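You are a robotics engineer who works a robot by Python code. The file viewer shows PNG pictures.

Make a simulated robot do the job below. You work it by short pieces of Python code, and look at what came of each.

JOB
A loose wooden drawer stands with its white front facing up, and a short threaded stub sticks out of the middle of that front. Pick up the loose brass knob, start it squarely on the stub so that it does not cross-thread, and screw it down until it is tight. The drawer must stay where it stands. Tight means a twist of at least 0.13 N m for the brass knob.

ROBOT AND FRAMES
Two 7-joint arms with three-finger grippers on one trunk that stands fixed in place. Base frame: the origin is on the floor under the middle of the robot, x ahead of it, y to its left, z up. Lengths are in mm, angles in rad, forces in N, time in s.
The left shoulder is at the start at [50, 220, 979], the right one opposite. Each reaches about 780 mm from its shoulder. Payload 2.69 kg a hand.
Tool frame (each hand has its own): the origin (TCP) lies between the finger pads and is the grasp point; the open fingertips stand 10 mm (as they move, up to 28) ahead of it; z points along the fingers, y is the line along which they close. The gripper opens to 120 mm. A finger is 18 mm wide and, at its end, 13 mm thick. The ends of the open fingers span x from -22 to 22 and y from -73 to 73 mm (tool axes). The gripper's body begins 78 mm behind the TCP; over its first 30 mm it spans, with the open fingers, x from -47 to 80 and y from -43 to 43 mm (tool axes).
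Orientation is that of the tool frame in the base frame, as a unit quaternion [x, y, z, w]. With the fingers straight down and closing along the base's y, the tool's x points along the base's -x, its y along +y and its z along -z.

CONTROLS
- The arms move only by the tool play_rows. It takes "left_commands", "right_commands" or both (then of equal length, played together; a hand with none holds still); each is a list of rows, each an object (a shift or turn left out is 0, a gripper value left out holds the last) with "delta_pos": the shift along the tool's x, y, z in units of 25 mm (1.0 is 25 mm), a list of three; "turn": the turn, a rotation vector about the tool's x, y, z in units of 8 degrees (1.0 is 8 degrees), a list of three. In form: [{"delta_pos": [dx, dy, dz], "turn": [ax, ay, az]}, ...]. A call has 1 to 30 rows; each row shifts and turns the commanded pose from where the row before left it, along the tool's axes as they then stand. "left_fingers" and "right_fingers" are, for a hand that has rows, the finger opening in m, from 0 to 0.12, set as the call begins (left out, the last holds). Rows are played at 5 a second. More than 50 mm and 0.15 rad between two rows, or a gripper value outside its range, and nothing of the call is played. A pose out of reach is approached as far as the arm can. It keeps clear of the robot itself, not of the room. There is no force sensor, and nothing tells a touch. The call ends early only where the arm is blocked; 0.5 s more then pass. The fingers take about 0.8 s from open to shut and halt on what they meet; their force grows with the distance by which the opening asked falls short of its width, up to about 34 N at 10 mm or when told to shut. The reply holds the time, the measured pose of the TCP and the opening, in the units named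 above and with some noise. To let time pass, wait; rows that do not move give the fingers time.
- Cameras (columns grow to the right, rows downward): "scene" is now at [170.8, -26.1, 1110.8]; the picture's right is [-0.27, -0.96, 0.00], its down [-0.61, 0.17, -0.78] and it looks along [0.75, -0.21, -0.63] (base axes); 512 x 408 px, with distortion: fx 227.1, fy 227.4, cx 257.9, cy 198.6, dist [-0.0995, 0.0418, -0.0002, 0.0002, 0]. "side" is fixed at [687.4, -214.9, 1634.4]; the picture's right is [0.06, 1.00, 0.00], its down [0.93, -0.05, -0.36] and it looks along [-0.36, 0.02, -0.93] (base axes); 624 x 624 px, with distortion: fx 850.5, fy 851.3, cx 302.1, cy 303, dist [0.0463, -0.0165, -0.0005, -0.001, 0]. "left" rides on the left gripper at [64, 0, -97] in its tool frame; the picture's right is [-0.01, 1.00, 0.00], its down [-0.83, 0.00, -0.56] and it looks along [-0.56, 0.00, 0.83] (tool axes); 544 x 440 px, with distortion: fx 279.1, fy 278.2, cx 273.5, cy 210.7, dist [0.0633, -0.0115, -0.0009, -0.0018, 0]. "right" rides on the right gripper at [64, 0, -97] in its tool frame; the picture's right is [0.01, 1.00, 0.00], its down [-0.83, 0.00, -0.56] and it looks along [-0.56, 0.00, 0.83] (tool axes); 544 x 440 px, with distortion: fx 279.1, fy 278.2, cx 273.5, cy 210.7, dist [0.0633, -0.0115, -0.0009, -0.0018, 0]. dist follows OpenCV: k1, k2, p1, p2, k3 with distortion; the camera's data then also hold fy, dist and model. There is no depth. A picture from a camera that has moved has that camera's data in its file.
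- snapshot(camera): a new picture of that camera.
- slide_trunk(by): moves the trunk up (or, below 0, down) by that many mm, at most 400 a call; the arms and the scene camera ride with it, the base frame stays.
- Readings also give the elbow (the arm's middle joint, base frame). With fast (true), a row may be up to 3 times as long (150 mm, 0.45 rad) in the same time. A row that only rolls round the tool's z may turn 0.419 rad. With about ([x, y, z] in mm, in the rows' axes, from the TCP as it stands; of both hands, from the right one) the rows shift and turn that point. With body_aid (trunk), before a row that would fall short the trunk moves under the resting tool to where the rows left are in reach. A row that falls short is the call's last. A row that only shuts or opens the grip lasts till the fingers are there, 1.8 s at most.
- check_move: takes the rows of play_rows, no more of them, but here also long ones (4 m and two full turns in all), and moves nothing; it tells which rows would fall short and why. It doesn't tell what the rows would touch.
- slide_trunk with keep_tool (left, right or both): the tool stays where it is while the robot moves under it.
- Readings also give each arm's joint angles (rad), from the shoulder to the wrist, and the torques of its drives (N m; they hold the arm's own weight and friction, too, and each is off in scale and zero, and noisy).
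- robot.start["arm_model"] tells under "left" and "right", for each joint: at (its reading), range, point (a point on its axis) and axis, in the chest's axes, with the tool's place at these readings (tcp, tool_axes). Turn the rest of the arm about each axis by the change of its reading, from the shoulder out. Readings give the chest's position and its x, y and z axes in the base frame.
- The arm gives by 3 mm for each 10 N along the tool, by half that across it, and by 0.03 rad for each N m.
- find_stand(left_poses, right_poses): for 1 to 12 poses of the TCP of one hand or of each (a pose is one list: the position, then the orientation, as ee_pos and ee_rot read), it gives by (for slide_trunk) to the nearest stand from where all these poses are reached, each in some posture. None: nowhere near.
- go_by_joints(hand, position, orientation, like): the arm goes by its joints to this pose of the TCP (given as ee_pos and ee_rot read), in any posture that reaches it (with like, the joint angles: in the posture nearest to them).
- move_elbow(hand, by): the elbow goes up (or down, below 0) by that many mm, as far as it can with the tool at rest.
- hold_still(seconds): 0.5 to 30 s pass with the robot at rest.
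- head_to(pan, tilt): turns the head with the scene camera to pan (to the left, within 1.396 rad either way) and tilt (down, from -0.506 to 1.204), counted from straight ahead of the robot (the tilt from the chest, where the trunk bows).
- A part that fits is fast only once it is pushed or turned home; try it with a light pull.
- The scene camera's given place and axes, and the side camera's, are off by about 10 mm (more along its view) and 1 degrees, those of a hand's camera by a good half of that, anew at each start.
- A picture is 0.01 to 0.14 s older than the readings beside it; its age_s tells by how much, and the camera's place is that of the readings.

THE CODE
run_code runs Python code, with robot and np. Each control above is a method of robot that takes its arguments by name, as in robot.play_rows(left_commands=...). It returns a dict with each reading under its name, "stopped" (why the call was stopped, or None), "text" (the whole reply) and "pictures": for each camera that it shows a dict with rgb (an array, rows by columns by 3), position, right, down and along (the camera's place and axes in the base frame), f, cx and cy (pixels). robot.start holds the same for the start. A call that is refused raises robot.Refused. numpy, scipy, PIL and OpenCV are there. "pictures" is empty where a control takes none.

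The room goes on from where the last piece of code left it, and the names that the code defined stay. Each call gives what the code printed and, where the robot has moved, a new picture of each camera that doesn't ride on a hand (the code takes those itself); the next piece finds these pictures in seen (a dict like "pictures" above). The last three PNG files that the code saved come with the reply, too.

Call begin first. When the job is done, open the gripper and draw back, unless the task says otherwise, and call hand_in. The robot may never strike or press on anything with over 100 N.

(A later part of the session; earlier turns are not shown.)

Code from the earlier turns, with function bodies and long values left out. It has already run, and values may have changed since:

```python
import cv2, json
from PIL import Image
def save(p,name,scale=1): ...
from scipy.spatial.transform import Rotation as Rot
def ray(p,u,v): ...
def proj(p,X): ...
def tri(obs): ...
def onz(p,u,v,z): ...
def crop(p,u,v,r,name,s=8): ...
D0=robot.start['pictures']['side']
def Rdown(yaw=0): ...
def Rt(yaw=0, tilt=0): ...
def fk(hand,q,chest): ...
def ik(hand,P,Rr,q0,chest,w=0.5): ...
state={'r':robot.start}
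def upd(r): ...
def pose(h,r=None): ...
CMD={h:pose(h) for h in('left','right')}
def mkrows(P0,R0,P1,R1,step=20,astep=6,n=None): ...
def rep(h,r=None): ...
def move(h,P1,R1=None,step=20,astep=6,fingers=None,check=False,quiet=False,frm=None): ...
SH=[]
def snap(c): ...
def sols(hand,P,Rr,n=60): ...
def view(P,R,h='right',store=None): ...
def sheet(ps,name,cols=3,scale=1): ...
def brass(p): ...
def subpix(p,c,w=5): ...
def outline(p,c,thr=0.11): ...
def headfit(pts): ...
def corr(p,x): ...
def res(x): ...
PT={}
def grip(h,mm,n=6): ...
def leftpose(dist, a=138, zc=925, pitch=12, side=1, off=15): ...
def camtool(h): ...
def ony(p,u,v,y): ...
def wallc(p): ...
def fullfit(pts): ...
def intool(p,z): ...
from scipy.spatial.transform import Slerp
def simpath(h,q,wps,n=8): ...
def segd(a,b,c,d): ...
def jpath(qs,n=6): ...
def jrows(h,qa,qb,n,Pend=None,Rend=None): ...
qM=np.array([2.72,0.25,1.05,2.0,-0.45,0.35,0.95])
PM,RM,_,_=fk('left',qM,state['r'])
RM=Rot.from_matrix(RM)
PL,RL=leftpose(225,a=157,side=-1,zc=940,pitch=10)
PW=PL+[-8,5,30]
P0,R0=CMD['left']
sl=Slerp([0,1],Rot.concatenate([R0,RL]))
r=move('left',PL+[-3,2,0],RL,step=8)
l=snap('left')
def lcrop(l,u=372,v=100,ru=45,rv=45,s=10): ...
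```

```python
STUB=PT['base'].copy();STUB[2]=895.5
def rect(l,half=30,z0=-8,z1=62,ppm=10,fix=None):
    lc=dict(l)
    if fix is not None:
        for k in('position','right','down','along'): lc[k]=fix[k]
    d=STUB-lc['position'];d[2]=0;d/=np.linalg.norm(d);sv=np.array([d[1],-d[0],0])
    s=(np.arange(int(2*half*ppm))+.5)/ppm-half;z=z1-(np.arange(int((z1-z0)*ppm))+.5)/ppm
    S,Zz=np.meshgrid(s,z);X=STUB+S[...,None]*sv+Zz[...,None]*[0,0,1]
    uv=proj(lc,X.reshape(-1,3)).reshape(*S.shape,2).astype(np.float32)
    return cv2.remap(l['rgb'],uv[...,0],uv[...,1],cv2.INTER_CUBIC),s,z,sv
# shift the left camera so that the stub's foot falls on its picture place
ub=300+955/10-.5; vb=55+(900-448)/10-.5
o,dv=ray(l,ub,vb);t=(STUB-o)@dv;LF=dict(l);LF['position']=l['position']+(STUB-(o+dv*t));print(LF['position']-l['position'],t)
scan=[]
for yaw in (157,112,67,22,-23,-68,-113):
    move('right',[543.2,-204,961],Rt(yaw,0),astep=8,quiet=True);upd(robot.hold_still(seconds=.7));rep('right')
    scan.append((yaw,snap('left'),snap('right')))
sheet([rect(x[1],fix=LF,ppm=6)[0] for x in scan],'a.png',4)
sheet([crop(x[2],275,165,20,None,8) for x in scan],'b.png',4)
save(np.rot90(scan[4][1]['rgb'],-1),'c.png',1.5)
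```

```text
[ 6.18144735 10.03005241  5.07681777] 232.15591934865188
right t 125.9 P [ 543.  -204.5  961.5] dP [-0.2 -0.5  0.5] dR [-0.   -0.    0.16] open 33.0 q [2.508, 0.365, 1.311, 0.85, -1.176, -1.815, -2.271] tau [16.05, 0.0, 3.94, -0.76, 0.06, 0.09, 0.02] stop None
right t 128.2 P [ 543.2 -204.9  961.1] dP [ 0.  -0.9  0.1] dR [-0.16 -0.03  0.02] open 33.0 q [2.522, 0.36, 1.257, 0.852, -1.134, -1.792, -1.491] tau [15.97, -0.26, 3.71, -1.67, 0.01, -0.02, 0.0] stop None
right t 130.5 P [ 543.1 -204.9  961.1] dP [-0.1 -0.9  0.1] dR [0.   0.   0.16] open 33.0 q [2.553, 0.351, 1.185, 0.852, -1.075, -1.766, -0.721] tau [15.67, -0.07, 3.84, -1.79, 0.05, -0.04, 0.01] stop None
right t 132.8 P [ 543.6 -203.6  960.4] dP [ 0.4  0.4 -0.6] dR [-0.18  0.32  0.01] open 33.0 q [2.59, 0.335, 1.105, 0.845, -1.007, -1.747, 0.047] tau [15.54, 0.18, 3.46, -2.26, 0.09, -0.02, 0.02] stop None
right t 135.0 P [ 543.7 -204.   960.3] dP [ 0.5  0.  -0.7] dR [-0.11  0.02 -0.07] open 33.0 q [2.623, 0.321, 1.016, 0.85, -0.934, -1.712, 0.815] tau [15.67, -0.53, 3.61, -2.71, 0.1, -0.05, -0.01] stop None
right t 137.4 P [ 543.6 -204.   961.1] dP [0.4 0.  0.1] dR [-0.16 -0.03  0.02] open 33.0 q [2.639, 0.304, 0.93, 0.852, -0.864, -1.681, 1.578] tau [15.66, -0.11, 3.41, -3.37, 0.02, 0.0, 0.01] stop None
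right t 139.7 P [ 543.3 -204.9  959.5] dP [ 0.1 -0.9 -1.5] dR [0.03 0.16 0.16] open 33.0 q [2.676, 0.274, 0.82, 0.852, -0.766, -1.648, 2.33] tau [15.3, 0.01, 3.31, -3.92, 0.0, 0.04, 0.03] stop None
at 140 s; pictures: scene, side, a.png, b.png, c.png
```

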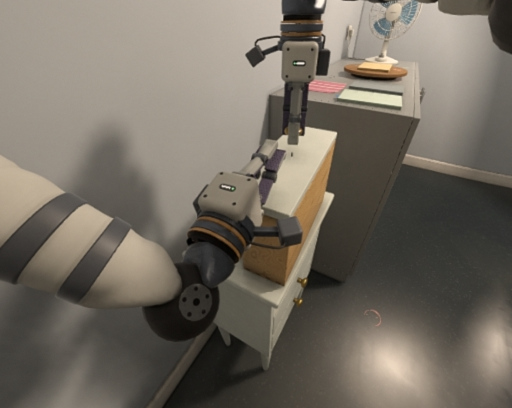

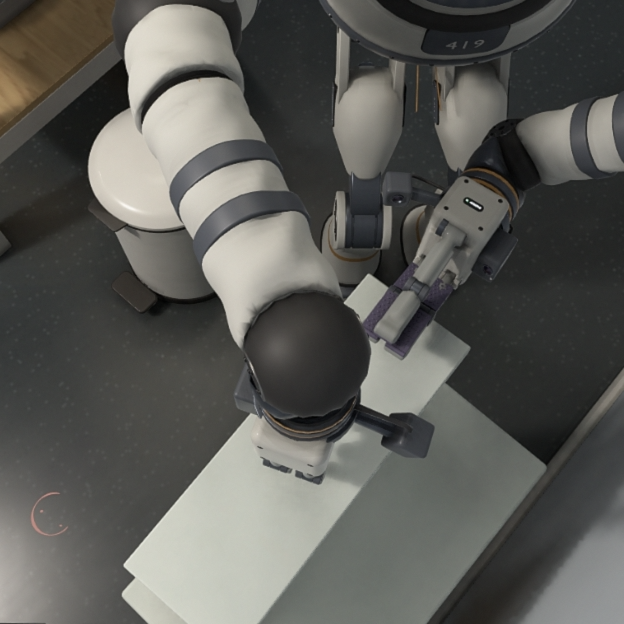

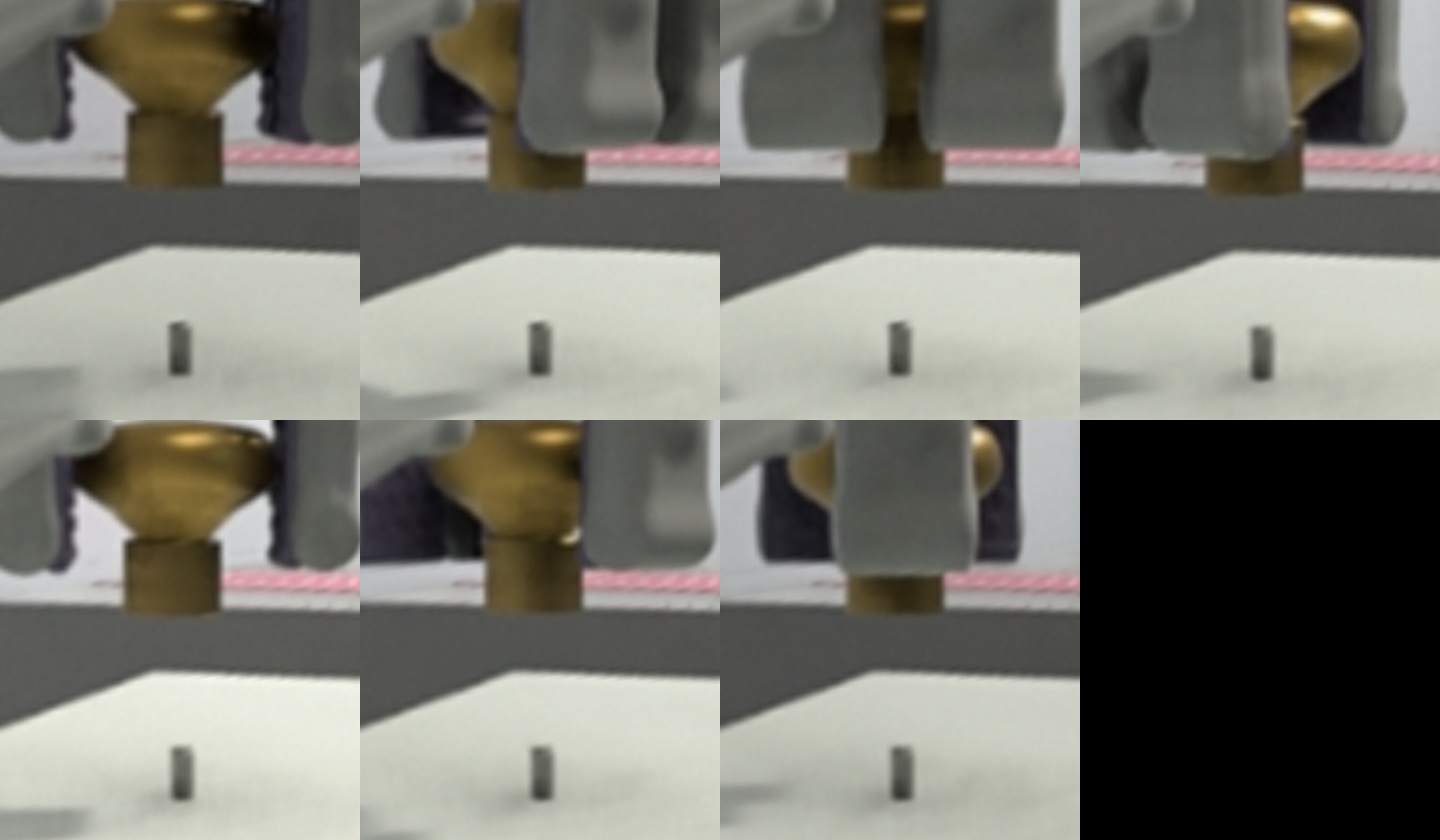

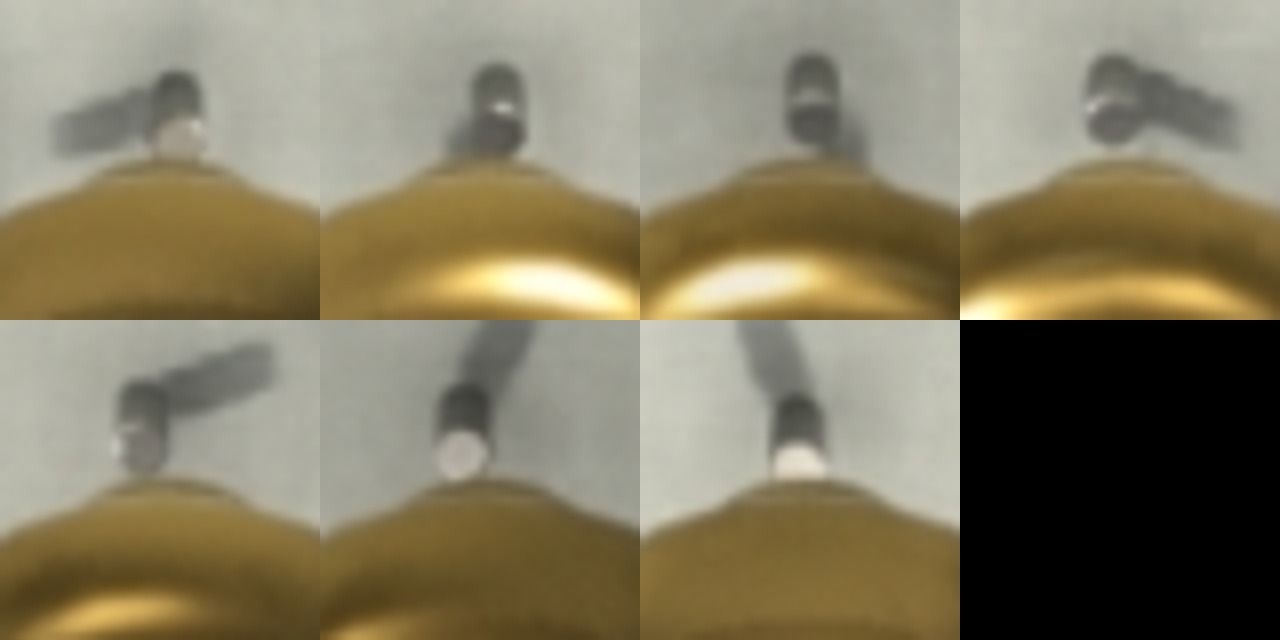

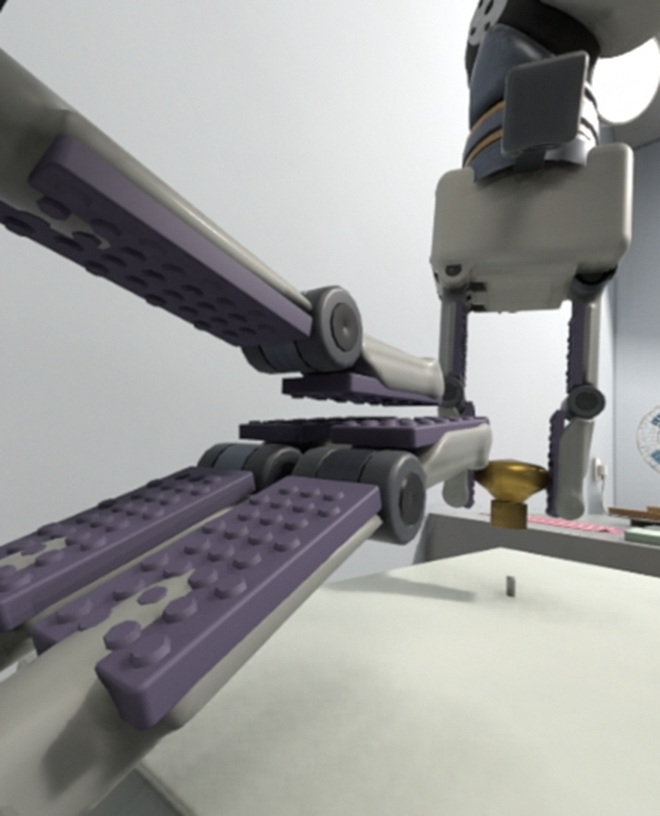

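```python
def lmeas(l,show=False):
    im,s,z,sv=rect(l,half=20,z0=-5,z1=55,ppm=8,fix=LF);a=im.astype(float);g=a.mean(2)
    br=(a[...,0]-a[...,2])/(a.sum(2)+30);br2=(a[...,1]-a[...,2])/(a.sum(2)+30)
    out={}
    # stub: dark bar at z 1..3
    row=g[(z>.8)&(z<2.5)].mean(0);sel=np.abs(s)<5;bg=np.percentile(row[sel],85);w=np.clip(bg-row-.3*(bg-row[sel].min()),0,None)*sel
    out['stub']=float((w*s).sum()/w.sum())
    col=g[:,np.abs(s-out['stub'])<1].mean(1);k=np.where((z>-3)&(z<2))[0];gr=np.gradient(col)[k];w=np.clip(gr-.5*gr.max(),0,None);out['foot']=float((w*z[k]).sum()/w.sum())
    c=br2[:,np.abs(s-out['stub'])<4].mean(1);top=np.percentile(c,80);idx=np.where(c>.5*top+.5*np.median(c[-20:]))[0];zb=z[idx.max()];out['bottom']=float(zb-out['foot'])
    def cen(za,zc):
        r=br2[(z>za)&(z<zc)].mean(0);hi=np.median(r[np.abs(s)<4]);lo_=np.median(r[np.abs(s)>11]);m=np.clip((r-lo_-.3*(hi-lo_))/(.4*(hi-lo_)),0,1)*(np.abs(s)<11)
        return float((m*s).sum()/m.sum()),float(m.sum()/8)
    c1,w1=cen(zb+1.5,zb+4.5);out['off']=c1-out['stub'];out['w']=w1
    return {k:round(v,2) for k,v in out.items()}
for y,l,p in scan: print(y,lmeas(l))
AX=np.array([542.15,-204.75])
move('right',[*AX,961],Rt(-23,0),astep=8,quiet=True);upd(robot.hold_still(seconds=.7));l=snap('left');p1=snap('right');print(lmeas(l))
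move('right',[*AX,961],Rt(67,0),astep=8,quiet=True);upd(robot.hold_still(seconds=.7));l=snap('left');p2=snap('right');print(lmeas(l))
move('right',[*AX,961],Rt(157,0),astep=8,quiet=True);upd(robot.hold_still(seconds=.7));l=snap('left');p3=snap('right');print(lmeas(l))
sheet([crop(x,275,165,20,None,8) for x in (p1,p2,p3)],'b.png',3)
move('right',[*AX,944],Rt(157,0),step=5,quiet=True);upd(robot.hold_still(seconds=.7));rep('right');l=snap('left');print(lmeas(l))
save(rect(l,fix=LF,ppm=12)[0],'a.png')
```

```text
157 {'stub': -0.06, 'foot': -0.57, 'bottom': 31.63, 'off': -0.84, 'w': 14.87}
112 {'stub': -0.06, 'foot': -0.61, 'bottom': 0.17, 'off': 1.86, 'w': 8.34}
67 {'stub': -0.07, 'foot': -0.6, 'bottom': 31.16, 'off': -0.6, 'w': 14.95}
22 {'stub': 0.29, 'foot': -1.45, 'bottom': 0.14, 'off': 2.8, 'w': 7.4}
-23 {'stub': 0.35, 'foot': -1.45, 'bottom': 31.26, 'off': -1.66, 'w': 14.85}
-68 {'stub': 0.36, 'foot': -1.44, 'bottom': 31.87, 'off': -1.37, 'w': 15.09}
-113 {'stub': 0.31, 'foot': -1.45, 'bottom': 0.26, 'off': 2.42, 'w': 11.16}
{'stub': 0.26, 'foot': -1.44, 'bottom': 31.25, 'off': -0.18, 'w': 15.0}
{'stub': 0.36, 'foot': -1.49, 'bottom': 31.43, 'off': 0.53, 'w': 15.1}
{'stub': -0.06, 'foot': -1.0, 'bottom': 31.31, 'off': 0.59, 'w': 15.03}
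right t 151.9 P [ 542.6 -204.6  945.5] dP [0.5 0.2 1.5] dR [ 0.14  0.09 -0.32] open 33.0 q [2.503, 0.4, 1.304, 0.923, -1.176, -1.778, -2.229] tau [16.13, -0.6, 4.66, -1.3, -0.03, 0.01, 0.03] stop None
{'stub': -0.17, 'foot': -1.06, 'bottom': 13.37, 'off': 0.36, 'w': 15.14}
at 152 s; pictures: scene, side, b.png, a.png
```

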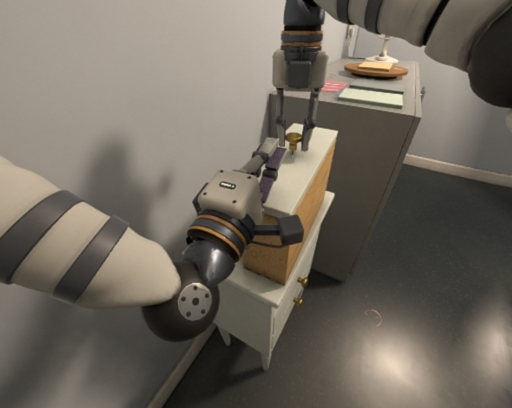

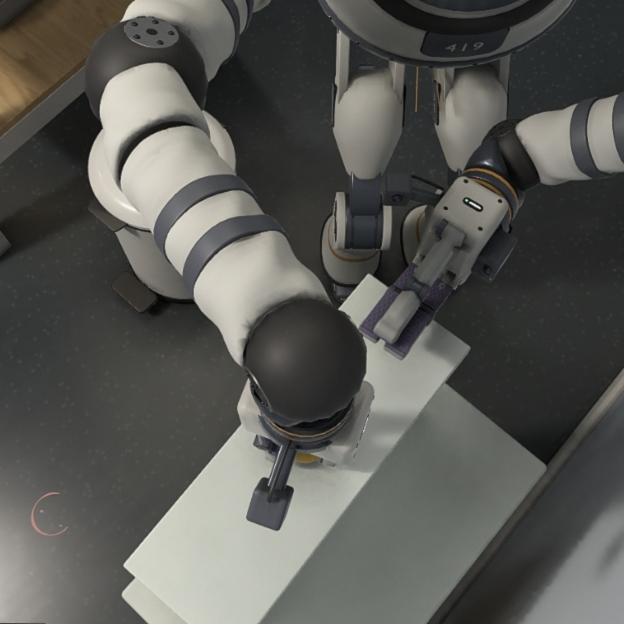

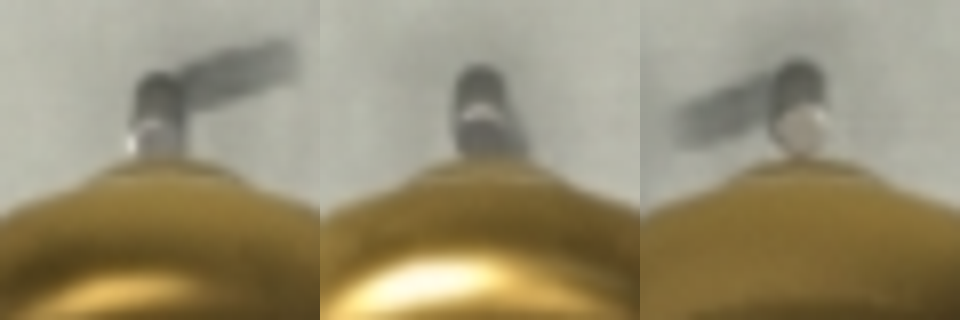

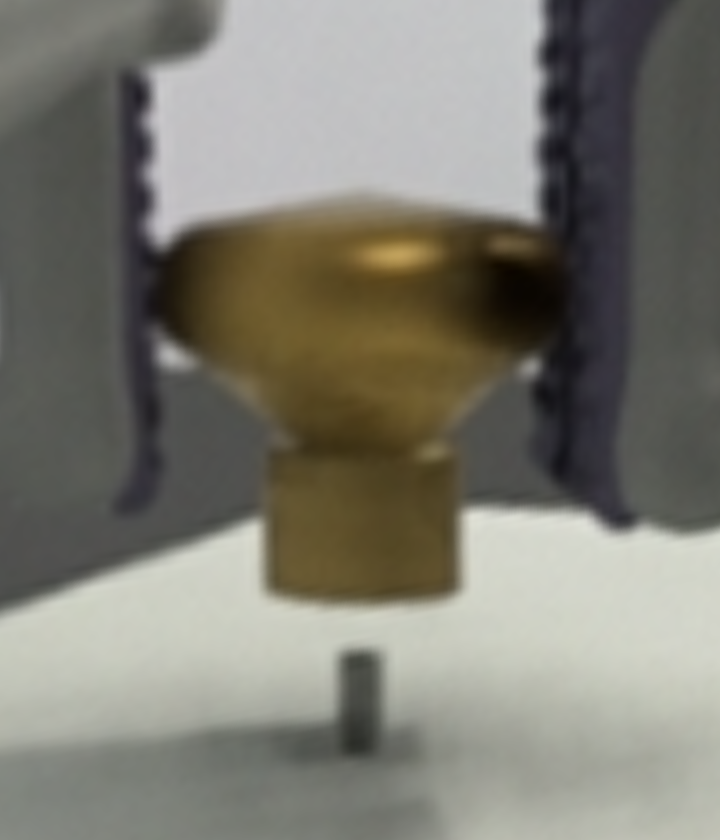

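```python
def roll(yaw0,yaw1,P1=None,astep=10,fingers=None,h='right'):
    P0,R0=CMD[h];P1=P0 if P1 is None else np.array(P1,float)
    n=max(1,int(np.ceil(abs(yaw1-yaw0)/astep)));rows=[]
    for k in range(n):
        a=yaw0+(yaw1-yaw0)*k/n;b=yaw0+(yaw1-yaw0)*(k+1)/n
        rows+=mkrows(P0+(P1-P0)*k/n,Rt(a,0),P0+(P1-P0)*(k+1)/n,Rt(b,0),n=1)
    for i in range(0,n,30):
        kw={h+'_commands':rows[i:i+30]}
        if fingers is not None: kw[h+'_fingers']=fingers/1000
        r=upd(robot.play_rows(**kw))
        if r['stopped']: print('STOPPED',r['stopped'],r['text']);raise RuntimeError('stopped')
    CMD[h]=(P1,Rt(yaw1,0));state['yaw']=yaw1
    return r
def tq(n=3):
    return np.mean([upd(robot.hold_still(seconds=.5))['right_joint torques'] for i in range(n)],0).round(2)
AX=np.array([542.3,-204.6])
roll(157,-113,[*AX,944],astep=12);rep('right')
print(tq())
l=snap('left');ims=[rect(l,fix=LF,ppm=8,half=25,z1=35)[0]];print(lmeas(l))
for z in (941.5,940.5):
    move('right',[*AX,z],quiet=True);t=tq();l=snap('left');print(z,state['r']['right_ee_pos'],t,lmeas(l));ims.append(rect(l,fix=LF,ppm=8,half=25,z1=35)[0])
sheet(ims,'a.png',3)
```

```text
right t 157.0 P [ 542.7 -206.1  944.4] dP [ 0.4 -1.5  0.4] dR [0.1  0.06 0.16] open 33.0 q [2.69, 0.291, 0.771, 0.927, -0.738, -1.58, 2.34] tau [15.58, -0.13, 3.18, -3.91, -0.05, -0.06, -0.08] stop None
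[15.32 -0.07  2.99 -3.84  0.05  0.04  0.  ]
{'stub': -0.95, 'foot': -1.06, 'bottom': -1.38, 'off': 4.1, 'w': 9.44}
941.5 [542.3, -206.5, 940.9] [15.63 -0.2   3.36 -3.73  0.03  0.02  0.02] {'stub': -0.91, 'foot': -1.06, 'bottom': 0.12, 'off': -3.94, 'w': 10.13}
940.5 [542.7, -205.4, 940.1] [15.66 -0.26  3.24 -3.7   0.05  0.03  0.03] {'stub': -0.76, 'foot': -1.08, 'bottom': -1.61, 'off': 2.25, 'w': 16.73}
at 163 s; pictures: scene, side, a.png
```

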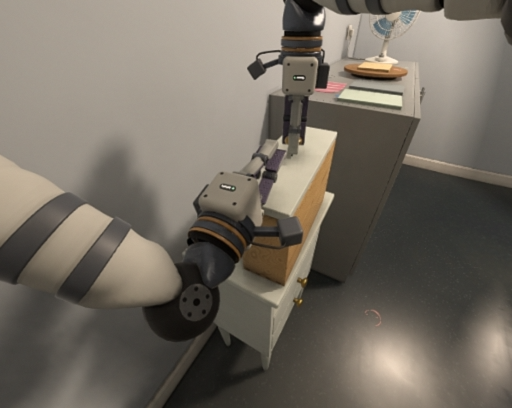

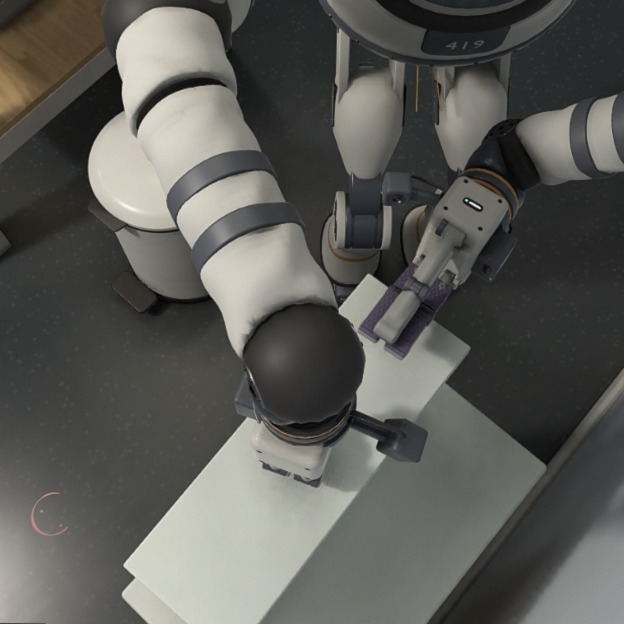

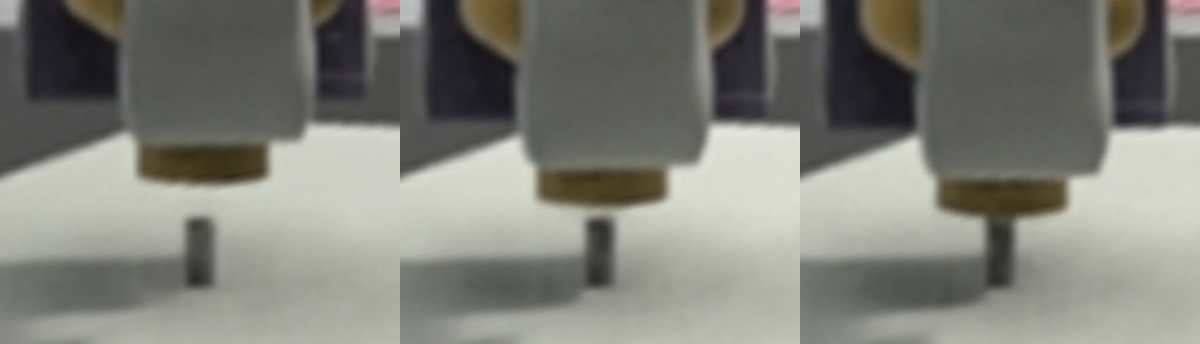

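```python
def lmeas(l):
    im,s,z,sv=rect(l,half=20,z0=-5,z1=40,ppm=8,fix=LF);a=im.astype(float);g=a.mean(2)
    br=(a[...,0]-a[...,2])/(a.sum(2)+30);out={}
    row=g[(z>-.3)&(z<.8)].mean(0);sel=np.abs(s)<3.5;bg=max(row[np.argmin(np.abs(s-3.5))],0);bg=min(bg,row[np.argmin(np.abs(s+3.5))]);w=np.clip(bg-row-.3*(bg-row[sel].min()),0,None)*sel
    out['stub']=float((w*s).sum()/max(w.sum(),1e-6))
    col=g[:,np.abs(s-out['stub'])<1].mean(1);k=np.where((z>-3)&(z<.8))[0];gr=np.gradient(col)[k];w=np.clip(gr-.5*gr.max(),0,None);out['foot']=float((w*z[k]).sum()/max(w.sum(),1e-6))
    selc=(np.abs(s)>3)&(np.abs(s)<5);c=br[:,selc].mean(1);zb=z[np.where(c>.09)[0].max()]
    k=np.where(np.abs(z-zb)<1.8)[0];gr=np.gradient(g[:,selc].mean(1))[k];w=np.clip(gr-.5*gr.max(),0,None);zb=float((w*z[k]).sum()/max(w.sum(),1e-6));out['zb']=zb;out['gap']=(zb-out['foot'])*.955+1.2
    r=g[(z>zb+1.3)&(z<zb+2.8)].mean(0);gr=np.gradient(r);e=[]
    for sg in(-1,1):
        k=np.where(np.abs(s-sg*8)<2.5)[0];w=np.clip(sg*gr[k]-.5*(sg*gr[k]).max(),0,None);e.append((w*s[k]).sum()/max(w.sum(),1e-6))
    out['cen']=float(np.mean(e));out['off']=out['cen']-out['stub'];out['w']=float(e[1]-e[0])
    return {k:round(v,2) for k,v in out.items()}
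for l in [x for x in SH if x['cam']=='left'][-3:]: print(lmeas(l))
move('right',[*(AX+[.1,.2]),940.5],quiet=True);AX=AX+[.1,.2]
ims=[]
for z in (939.7,938.9,938.1):
    move('right',[*AX,z],quiet=True);t=tq();l=snap('left');print(z,state['r']['right_ee_pos'],t,lmeas(l));ims.append(rect(l,fix=LF,ppm=8,half=25,z1=35)[0])
    if t[0]<14.3: break
sheet(ims,'a.png',3)
```

```text
{'stub': -0.31, 'foot': -1.0, 'zb': 12.05, 'gap': 13.66, 'cen': 0.32, 'off': 0.62, 'w': 16.43}
{'stub': -0.36, 'foot': -1.01, 'zb': 9.33, 'gap': 11.07, 'cen': 0.21, 'off': 0.56, 'w': 16.32}
{'stub': -0.33, 'foot': -1.04, 'zb': 8.04, 'gap': 9.87, 'cen': 0.21, 'off': 0.54, 'w': 16.31}
939.7 [542.1, -205.4, 940.1] [ 1.549e+01 -4.200e-01  3.220e+00 -3.780e+00  2.000e-02  1.000e-02
  1.000e-02] {'stub': -0.31, 'foot': -1.07, 'zb': 6.93, 'gap': 8.84, 'cen': 0.21, 'off': 0.53, 'w': 16.3}
938.9 [542.1, -205.4, 940.1] [ 1.553e+01 -1.900e-01  3.250e+00 -3.740e+00  3.000e-02  1.000e-02
  2.000e-02] {'stub': -0.31, 'foot': -1.05, 'zb': 6.92, 'gap': 8.81, 'cen': 0.22, 'off': 0.53, 'w': 16.3}
938.1 [542.3, -205.9, 938.8] [15.64 -0.35  3.07 -3.7   0.02  0.03  0.  ] {'stub': -0.29, 'foot': -1.38, 'zb': 5.71, 'gap': 7.96, 'cen': 0.2, 'off': 0.49, 'w': 16.25}
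at 169 s; pictures: scene, side, a.png
```

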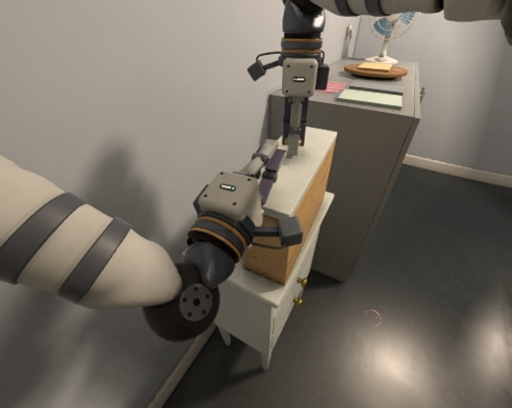

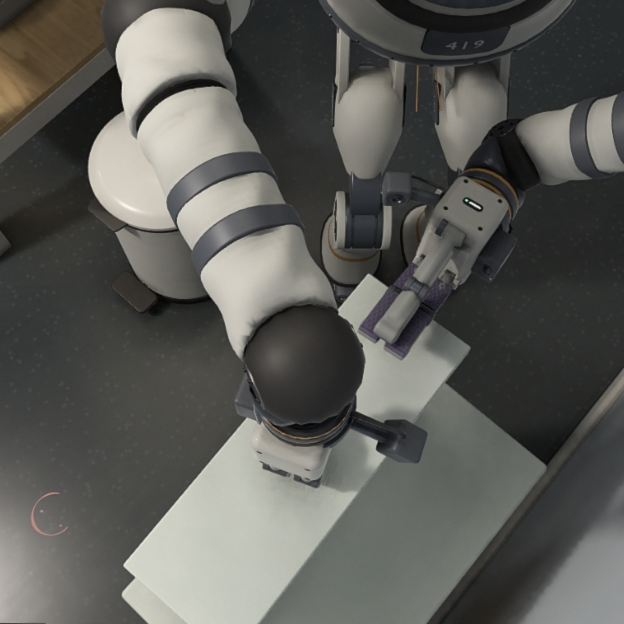

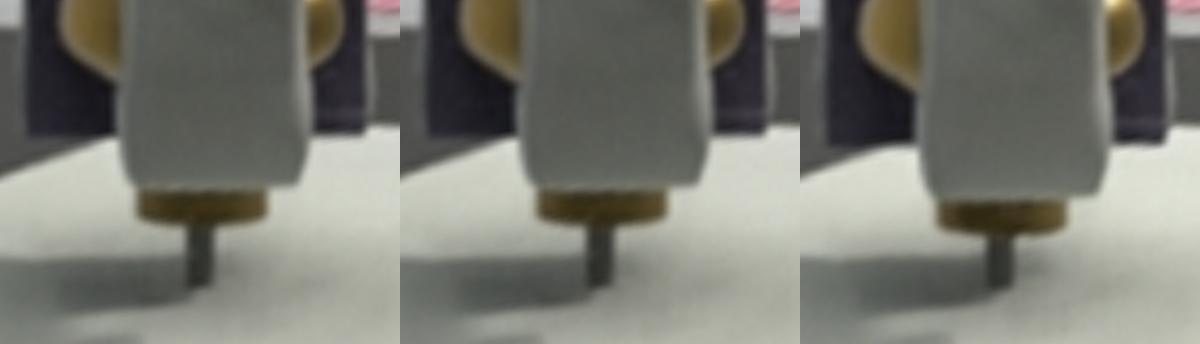

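```python
np.set_printoptions(suppress=True,linewidth=160)
AX=AX+[.1,.25]
ims=[]
for z in (937.0,935.9,934.8):
    move('right',[*AX,z],quiet=True);t=tq();l=snap('left');print(z,state['r']['right_ee_pos'],t,lmeas(l));ims.append(rect(l,fix=LF,ppm=8,half=25,z1=35)[0])
    if t[0]<14.6: break
sheet(ims,'a.png',3)
```

```text
937.0 [542.0, -203.9, 937.2] [15.58 -0.33  3.21 -3.89  0.04 -0.01  0.01] {'stub': -0.34, 'foot': -1.77, 'zb': 4.05, 'gap': 6.76, 'cen': -0.2, 'off': 0.15, 'w': 16.32}
935.9 [542.9, -205.0, 935.5] [15.66 -0.26  3.09 -3.84  0.02  0.01  0.04] {'stub': -0.57, 'foot': -2.47, 'zb': 2.86, 'gap': 6.28, 'cen': -0.23, 'off': 0.34, 'w': 16.31}
934.8 [542.6, -205.9, 935.5] [15.76 -0.29  3.26 -3.69  0.04  0.    0.02] {'stub': -1.34, 'foot': -2.74, 'zb': 1.55, 'gap': 5.29, 'cen': -0.43, 'off': 0.91, 'w': 16.12}
at 175 s; pictures: scene, side, a.png
```

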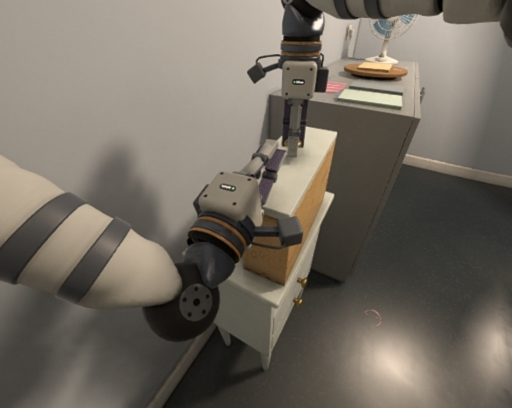

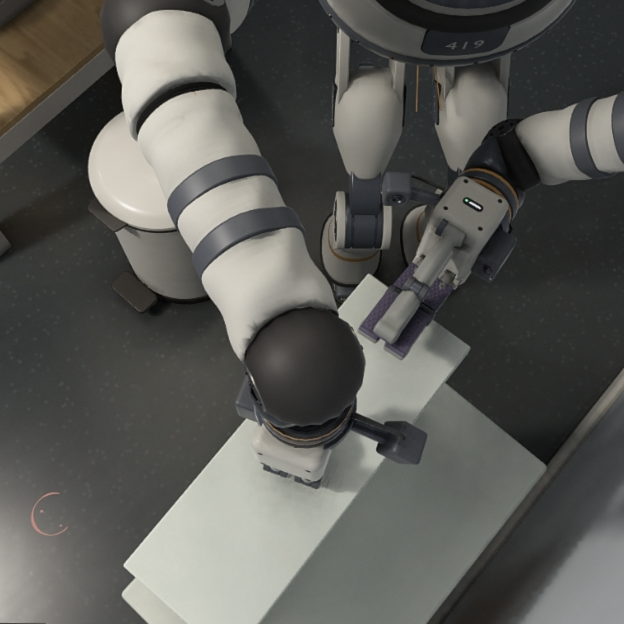

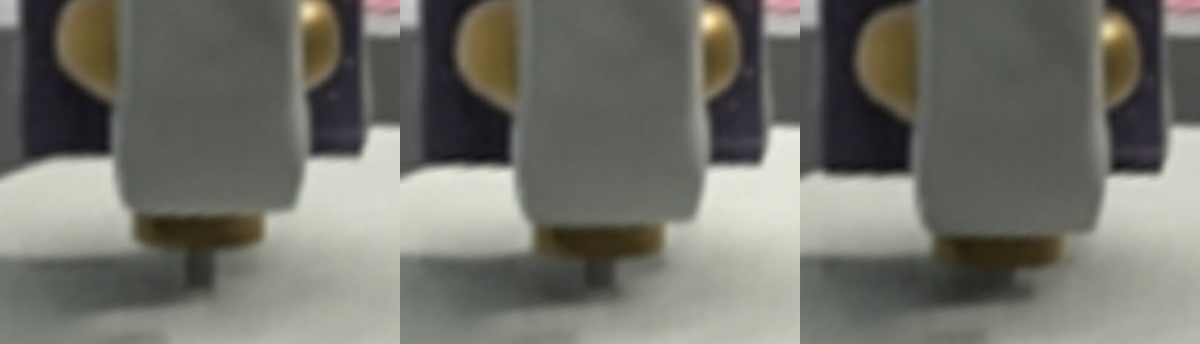

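```python
ims=[]
for z in (933.7,932.6):
    move('right',[*AX,z],quiet=True);t=tq();l=snap('left');print(z,state['r']['right_ee_pos'],t,lmeas(l));ims.append(rect(l,fix=LF,ppm=12,half=25,z1=35)[0])
    if t[0]<14.8: break
sheet(ims,'a.png',2)
p=snap('right');print(intool(p,12.5))
```

```text
933.7 [542.2, -205.2, 933.4] [15.55 -0.5   3.27 -3.98  0.01 -0.05  0.  ] {'stub': -2.97, 'foot': -2.69, 'zb': 0.94, 'gap': 4.67, 'cen': -0.56, 'off': 2.4, 'w': 15.93}
932.6 [542.3, -205.0, 932.7] [15.24 -0.13  3.06 -3.73  0.    0.02 -0.  ] {'stub': 0.0, 'foot': -2.68, 'zb': -1.27, 'gap': 2.55, 'cen': -0.34, 'off': -0.34, 'w': 14.4}
(((275.5168151855469, 202.86627197265625), (73.11859130859375, 79.04693603515625), 92.75687408447266), array([ 0.12,  1.14, 12.5 ]))
at 179 s; pictures: scene, side, a.png
```

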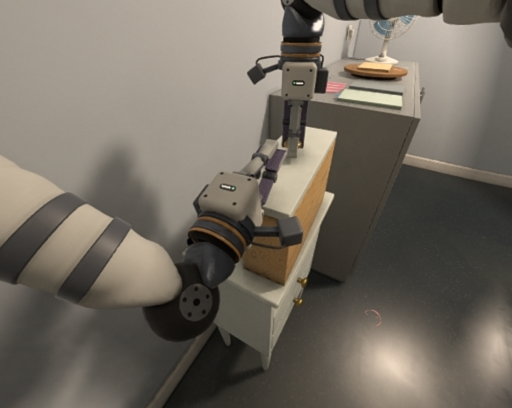

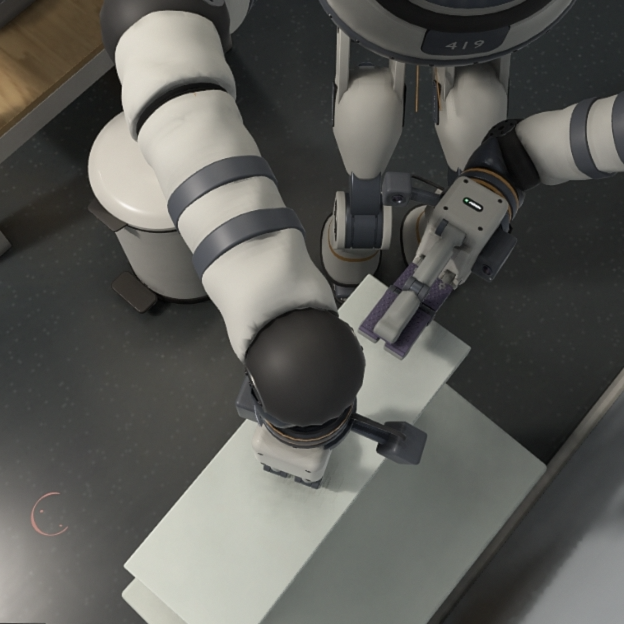

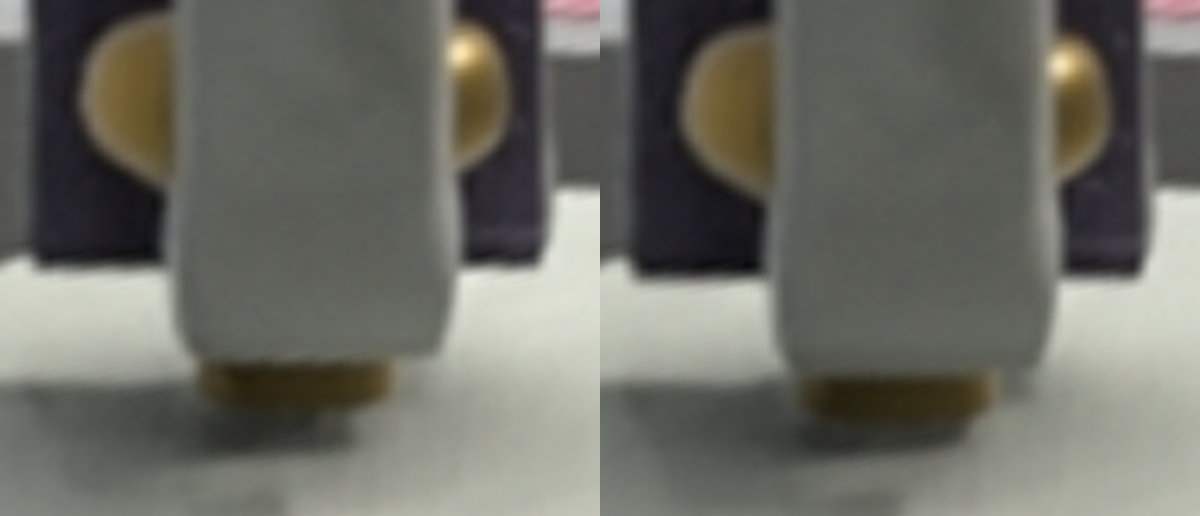

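```python
ims=[ims[-1]]
for z in (931.5,):
    move('right',[*AX,z],quiet=True);t=tq(4);l=snap('left');print(z,state['r']['right_ee_pos'],t,lmeas(l));ims.append(rect(l,fix=LF,ppm=12,half=25,z1=35)[0])
sheet(ims,'a.png',2)
p=snap('right');print(intool(p,12.5))
```

```text
931.5 [542.3, -204.9, 932.7] [13.16 -0.44  2.46 -2.65  0.14 -0.06  0.02] {'stub': -2.47, 'foot': -2.76, 'zb': -1.17, 'gap': 2.71, 'cen': -0.49, 'off': 1.98, 'w': 14.78}
(((275.5131530761719, 202.8614959716797), (73.15066528320312, 79.0293960571289), 92.53659057617188), array([ 0.12,  1.14, 12.5 ]))
at 181 s; pictures: scene, side, a.png
```

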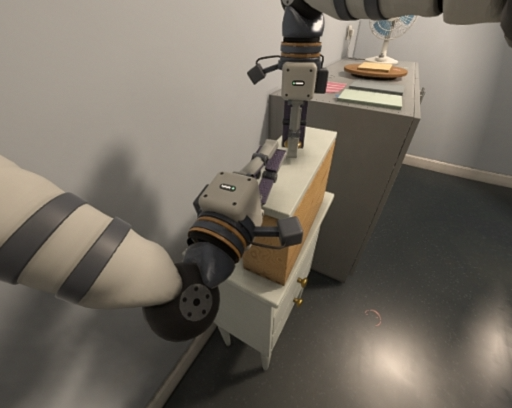

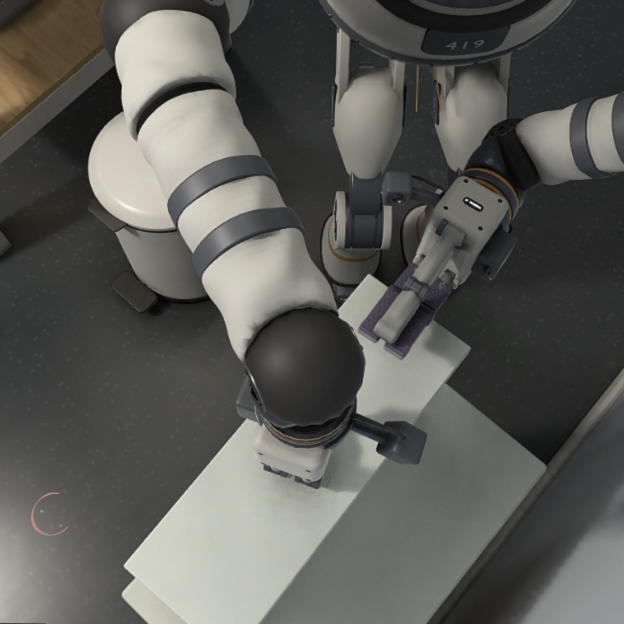

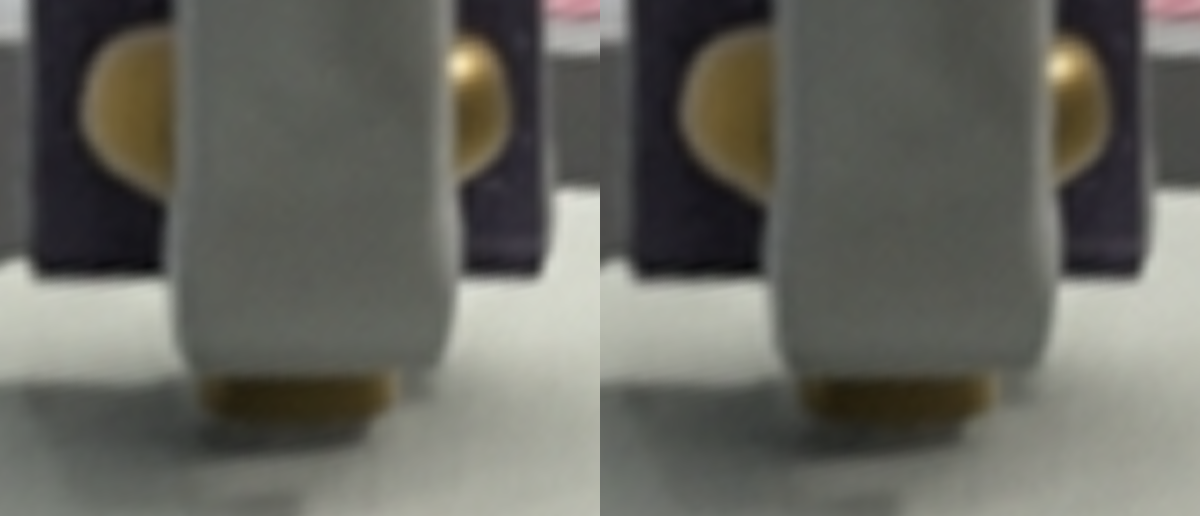

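```python
DC=[(124.5,566),(470,349),(547,466)]
ref=[subpix(D0,c,6) for c in DC]
def drawer():
    d=robot.snapshot(camera='side')['pictures']['side'];state['side']=d
    return np.round([subpix(d,r_+.5,6)-r_ for r_ in ref[:2]],1).ravel()
print(drawer())
state['yaw']=-113;ims=[]
for y in range(-83,188,30):
    roll(state['yaw'],y,astep=6);t0=state['r']['right_joint torques'];t=tq(2);l=snap('left')
    print(y,state['r']['right_ee_pos'],'t7',t0[6],t,drawer());ims.append(rect(l,fix=LF,ppm=7,half=25,z1=38)[0])
    if abs(t[6])>.12: break
sheet(ims,'a.png',4)
```

```text
[0.3 0.5 0.6 0.6]
-83 [542.2, -205.2, 932.7] t7 0.06 [13.23 -0.97  2.76 -2.5   0.11 -0.04  0.01] [0.3 0.5 0.7 0.7]
-53 [542.2, -204.8, 932.7] t7 -0.03 [12.99 -0.64  2.98 -1.9   0.24 -0.12  0.03] [0.3 0.5 0.7 0.7]
-23 [542.4, -204.9, 932.7] t7 0.05 [13.2  -0.64  3.16 -2.27  0.14 -0.1   0.04] [0.3 0.5 0.7 0.7]
7 [542.5, -204.9, 932.7] t7 -0.01 [13.18 -0.36  3.26 -1.54  0.11 -0.17 -0.  ] [0.3 0.5 0.6 0.7]
37 [542.6, -204.8, 932.6] t7 0.05 [14.07 -0.42  3.54 -1.59  0.12 -0.18 -0.01] [0.3 0.5 0.6 0.6]
67 [542.5, -204.9, 932.7] t7 -0.07 [13.05 -0.6   3.18 -1.29  0.1  -0.15  0.02] [0.3 0.5 0.6 0.6]
97 [542.4, -204.6, 932.6] t7 0.02 [12.92 -0.52  3.3  -0.85  0.15 -0.14  0.01] [0.3 0.5 0.6 0.6]
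127 [542.4, -204.8, 932.6] t7 -0.01 [13.87 -0.48  3.68 -0.93  0.11 -0.24  0.03] [0.3 0.4 0.6 0.6]
157 [542.3, -204.6, 932.5] t7 0.06 [13.01 -0.36  3.36 -0.51  0.08 -0.19  0.02] [0.3 0.4 0.7 0.6]
187 [543.3, -204.5, 933.1] t7 -0.05 [13.68 -0.24  3.65 -0.54  0.22 -0.2   0.02] [0.3 0.4 0.7 0.6]
at 205 s; pictures: scene, side, a.png
```

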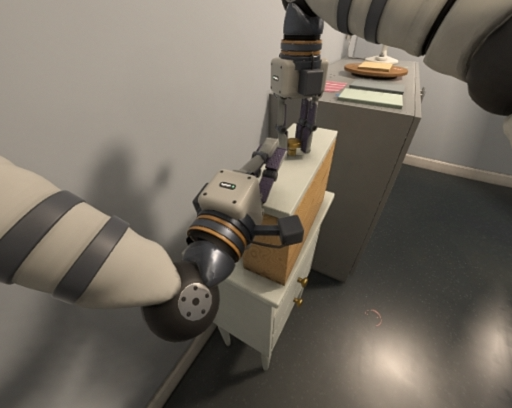

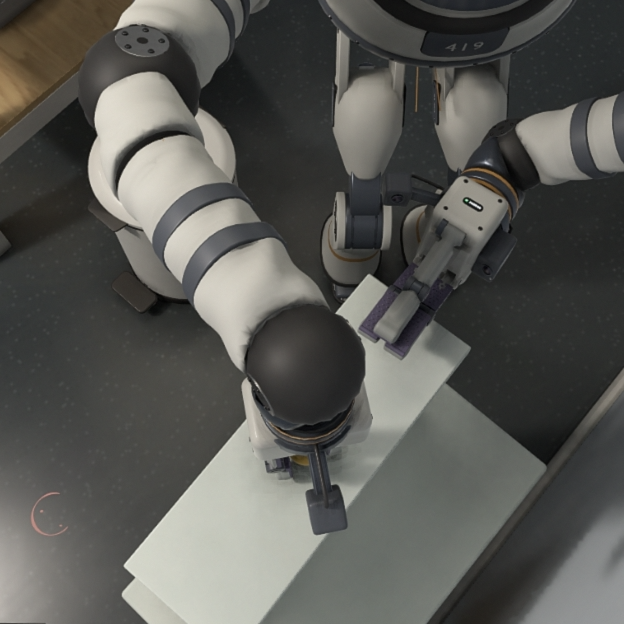

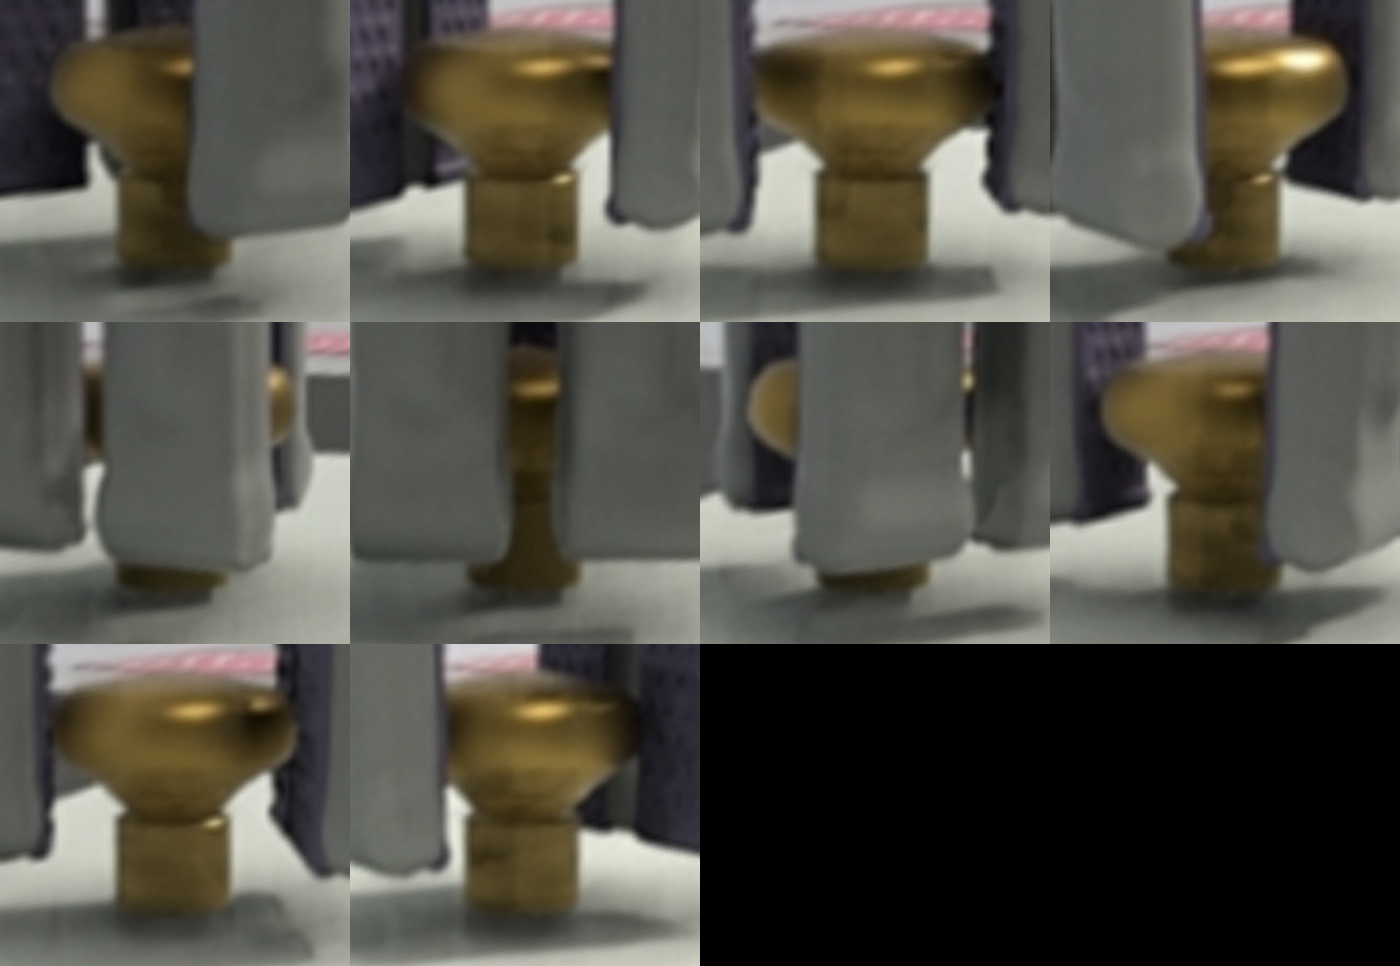

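```python
def cw(y_end,step=30,lim=.09,n=2,dz=0,keep=None):
    while state['yaw']>y_end+1e-6:
        y=max(y_end,state['yaw']-step);P=CMD['right'][0]+[0,0,dz*(state['yaw']-y)/360]
        roll(state['yaw'],y,P,astep=5);t0=state['r']['right_joint torques'];t=tq(n)
        dR=np.degrees((pose('right')[1]*CMD['right'][1].inv()).as_rotvec()).round(2)
        print(y,round(P[2],2),state['r']['right_ee_pos'],'t7',t0[6],t,'dR',dR,drawer())
        if keep is not None: keep.append((y,snap('left')))
        if t[6]-.02>lim: return False
    return True
k1=[]
print(cw(-133,keep=k1,dz=-.5))
sheet([rect(l,fix=LF,ppm=7,half=25,z1=38)[0] for y,l in k1],'a.png',4)
```

```text
157 931.46 [543.8, -204.8, 932.9] t7 0.03 [14.02 -0.56  3.61 -0.6   0.21 -0.16  0.02] dR [ 0.09 -0.14  0.16] [0.3 0.4 0.6 0.7]
127 931.42 [543.9, -204.8, 932.8] t7 0.03 [13.56 -0.28  3.31 -0.91  0.08 -0.24  0.06] dR [-0.1  -0.21 -0.08] [0.3 0.4 0.6 0.7]
97 931.38 [543.9, -204.9, 932.8] t7 0.07 [13.46 -0.83  3.74 -0.51  0.52 -0.64  0.03] dR [ 0.1  -0.24  0.06] [0.3 0.3 0.6 0.6]
67 931.33 [543.8, -205.2, 932.8] t7 0.03 [13.46 -0.84  3.58 -0.81  0.47 -0.63  0.03] dR [ 0.03 -0.25  0.16] [0.2 0.2 0.5 0.5]
37 931.29 [543.9, -205.3, 932.7] t7 0.03 [13.64 -0.47  3.56 -1.36  0.31 -0.12  0.03] dR [-0.11 -0.4  -0.17] [0.3 0.3 0.6 0.6]
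7 931.25 [543.8, -205.4, 932.6] t7 0.08 [13.54 -0.07  2.92 -1.86  0.1  -0.17  0.01] dR [ 0.01 -0.11 -0.12] [0.3 0.3 0.6 0.6]
-23 931.21 [543.7, -205.5, 932.5] t7 0.06 [13.66 -0.4   3.36 -1.86  0.13 -0.08  0.06] dR [-0.25 -0.07  0.04] [0.3 0.3 0.6 0.5]
-53 931.17 [543.5, -205.4, 932.5] t7 0.08 [13.4  -0.51  3.14 -2.07  0.24 -0.22  0.  ] dR [-0.2  -0.15 -0.23] [0.3 0.3 0.6 0.5]
-83 931.13 [543.4, -205.4, 932.4] t7 0.07 [14.23 -0.32  3.1  -2.62  0.08 -0.1   0.07] dR [ 0.17 -0.15  0.06] [0.3 0.2 0.6 0.5]
-113 931.08 [543.3, -205.3, 932.3] t7 0.04 [13.98 -0.14  2.78 -2.86  0.12 -0.14  0.03] dR [ 0.06 -0.1  -0.26] [0.3 0.2 0.6 0.4]
-133 931.06 [543.3, -205.2, 932.3] t7 0.07 [15.36 -0.24  2.76 -4.01  0.04 -0.01  0.01] dR [ 0.09 -0.21  0.18] [0.3 0.2 0.6 0.4]
True
at 232 s; pictures: scene, side, a.png
```

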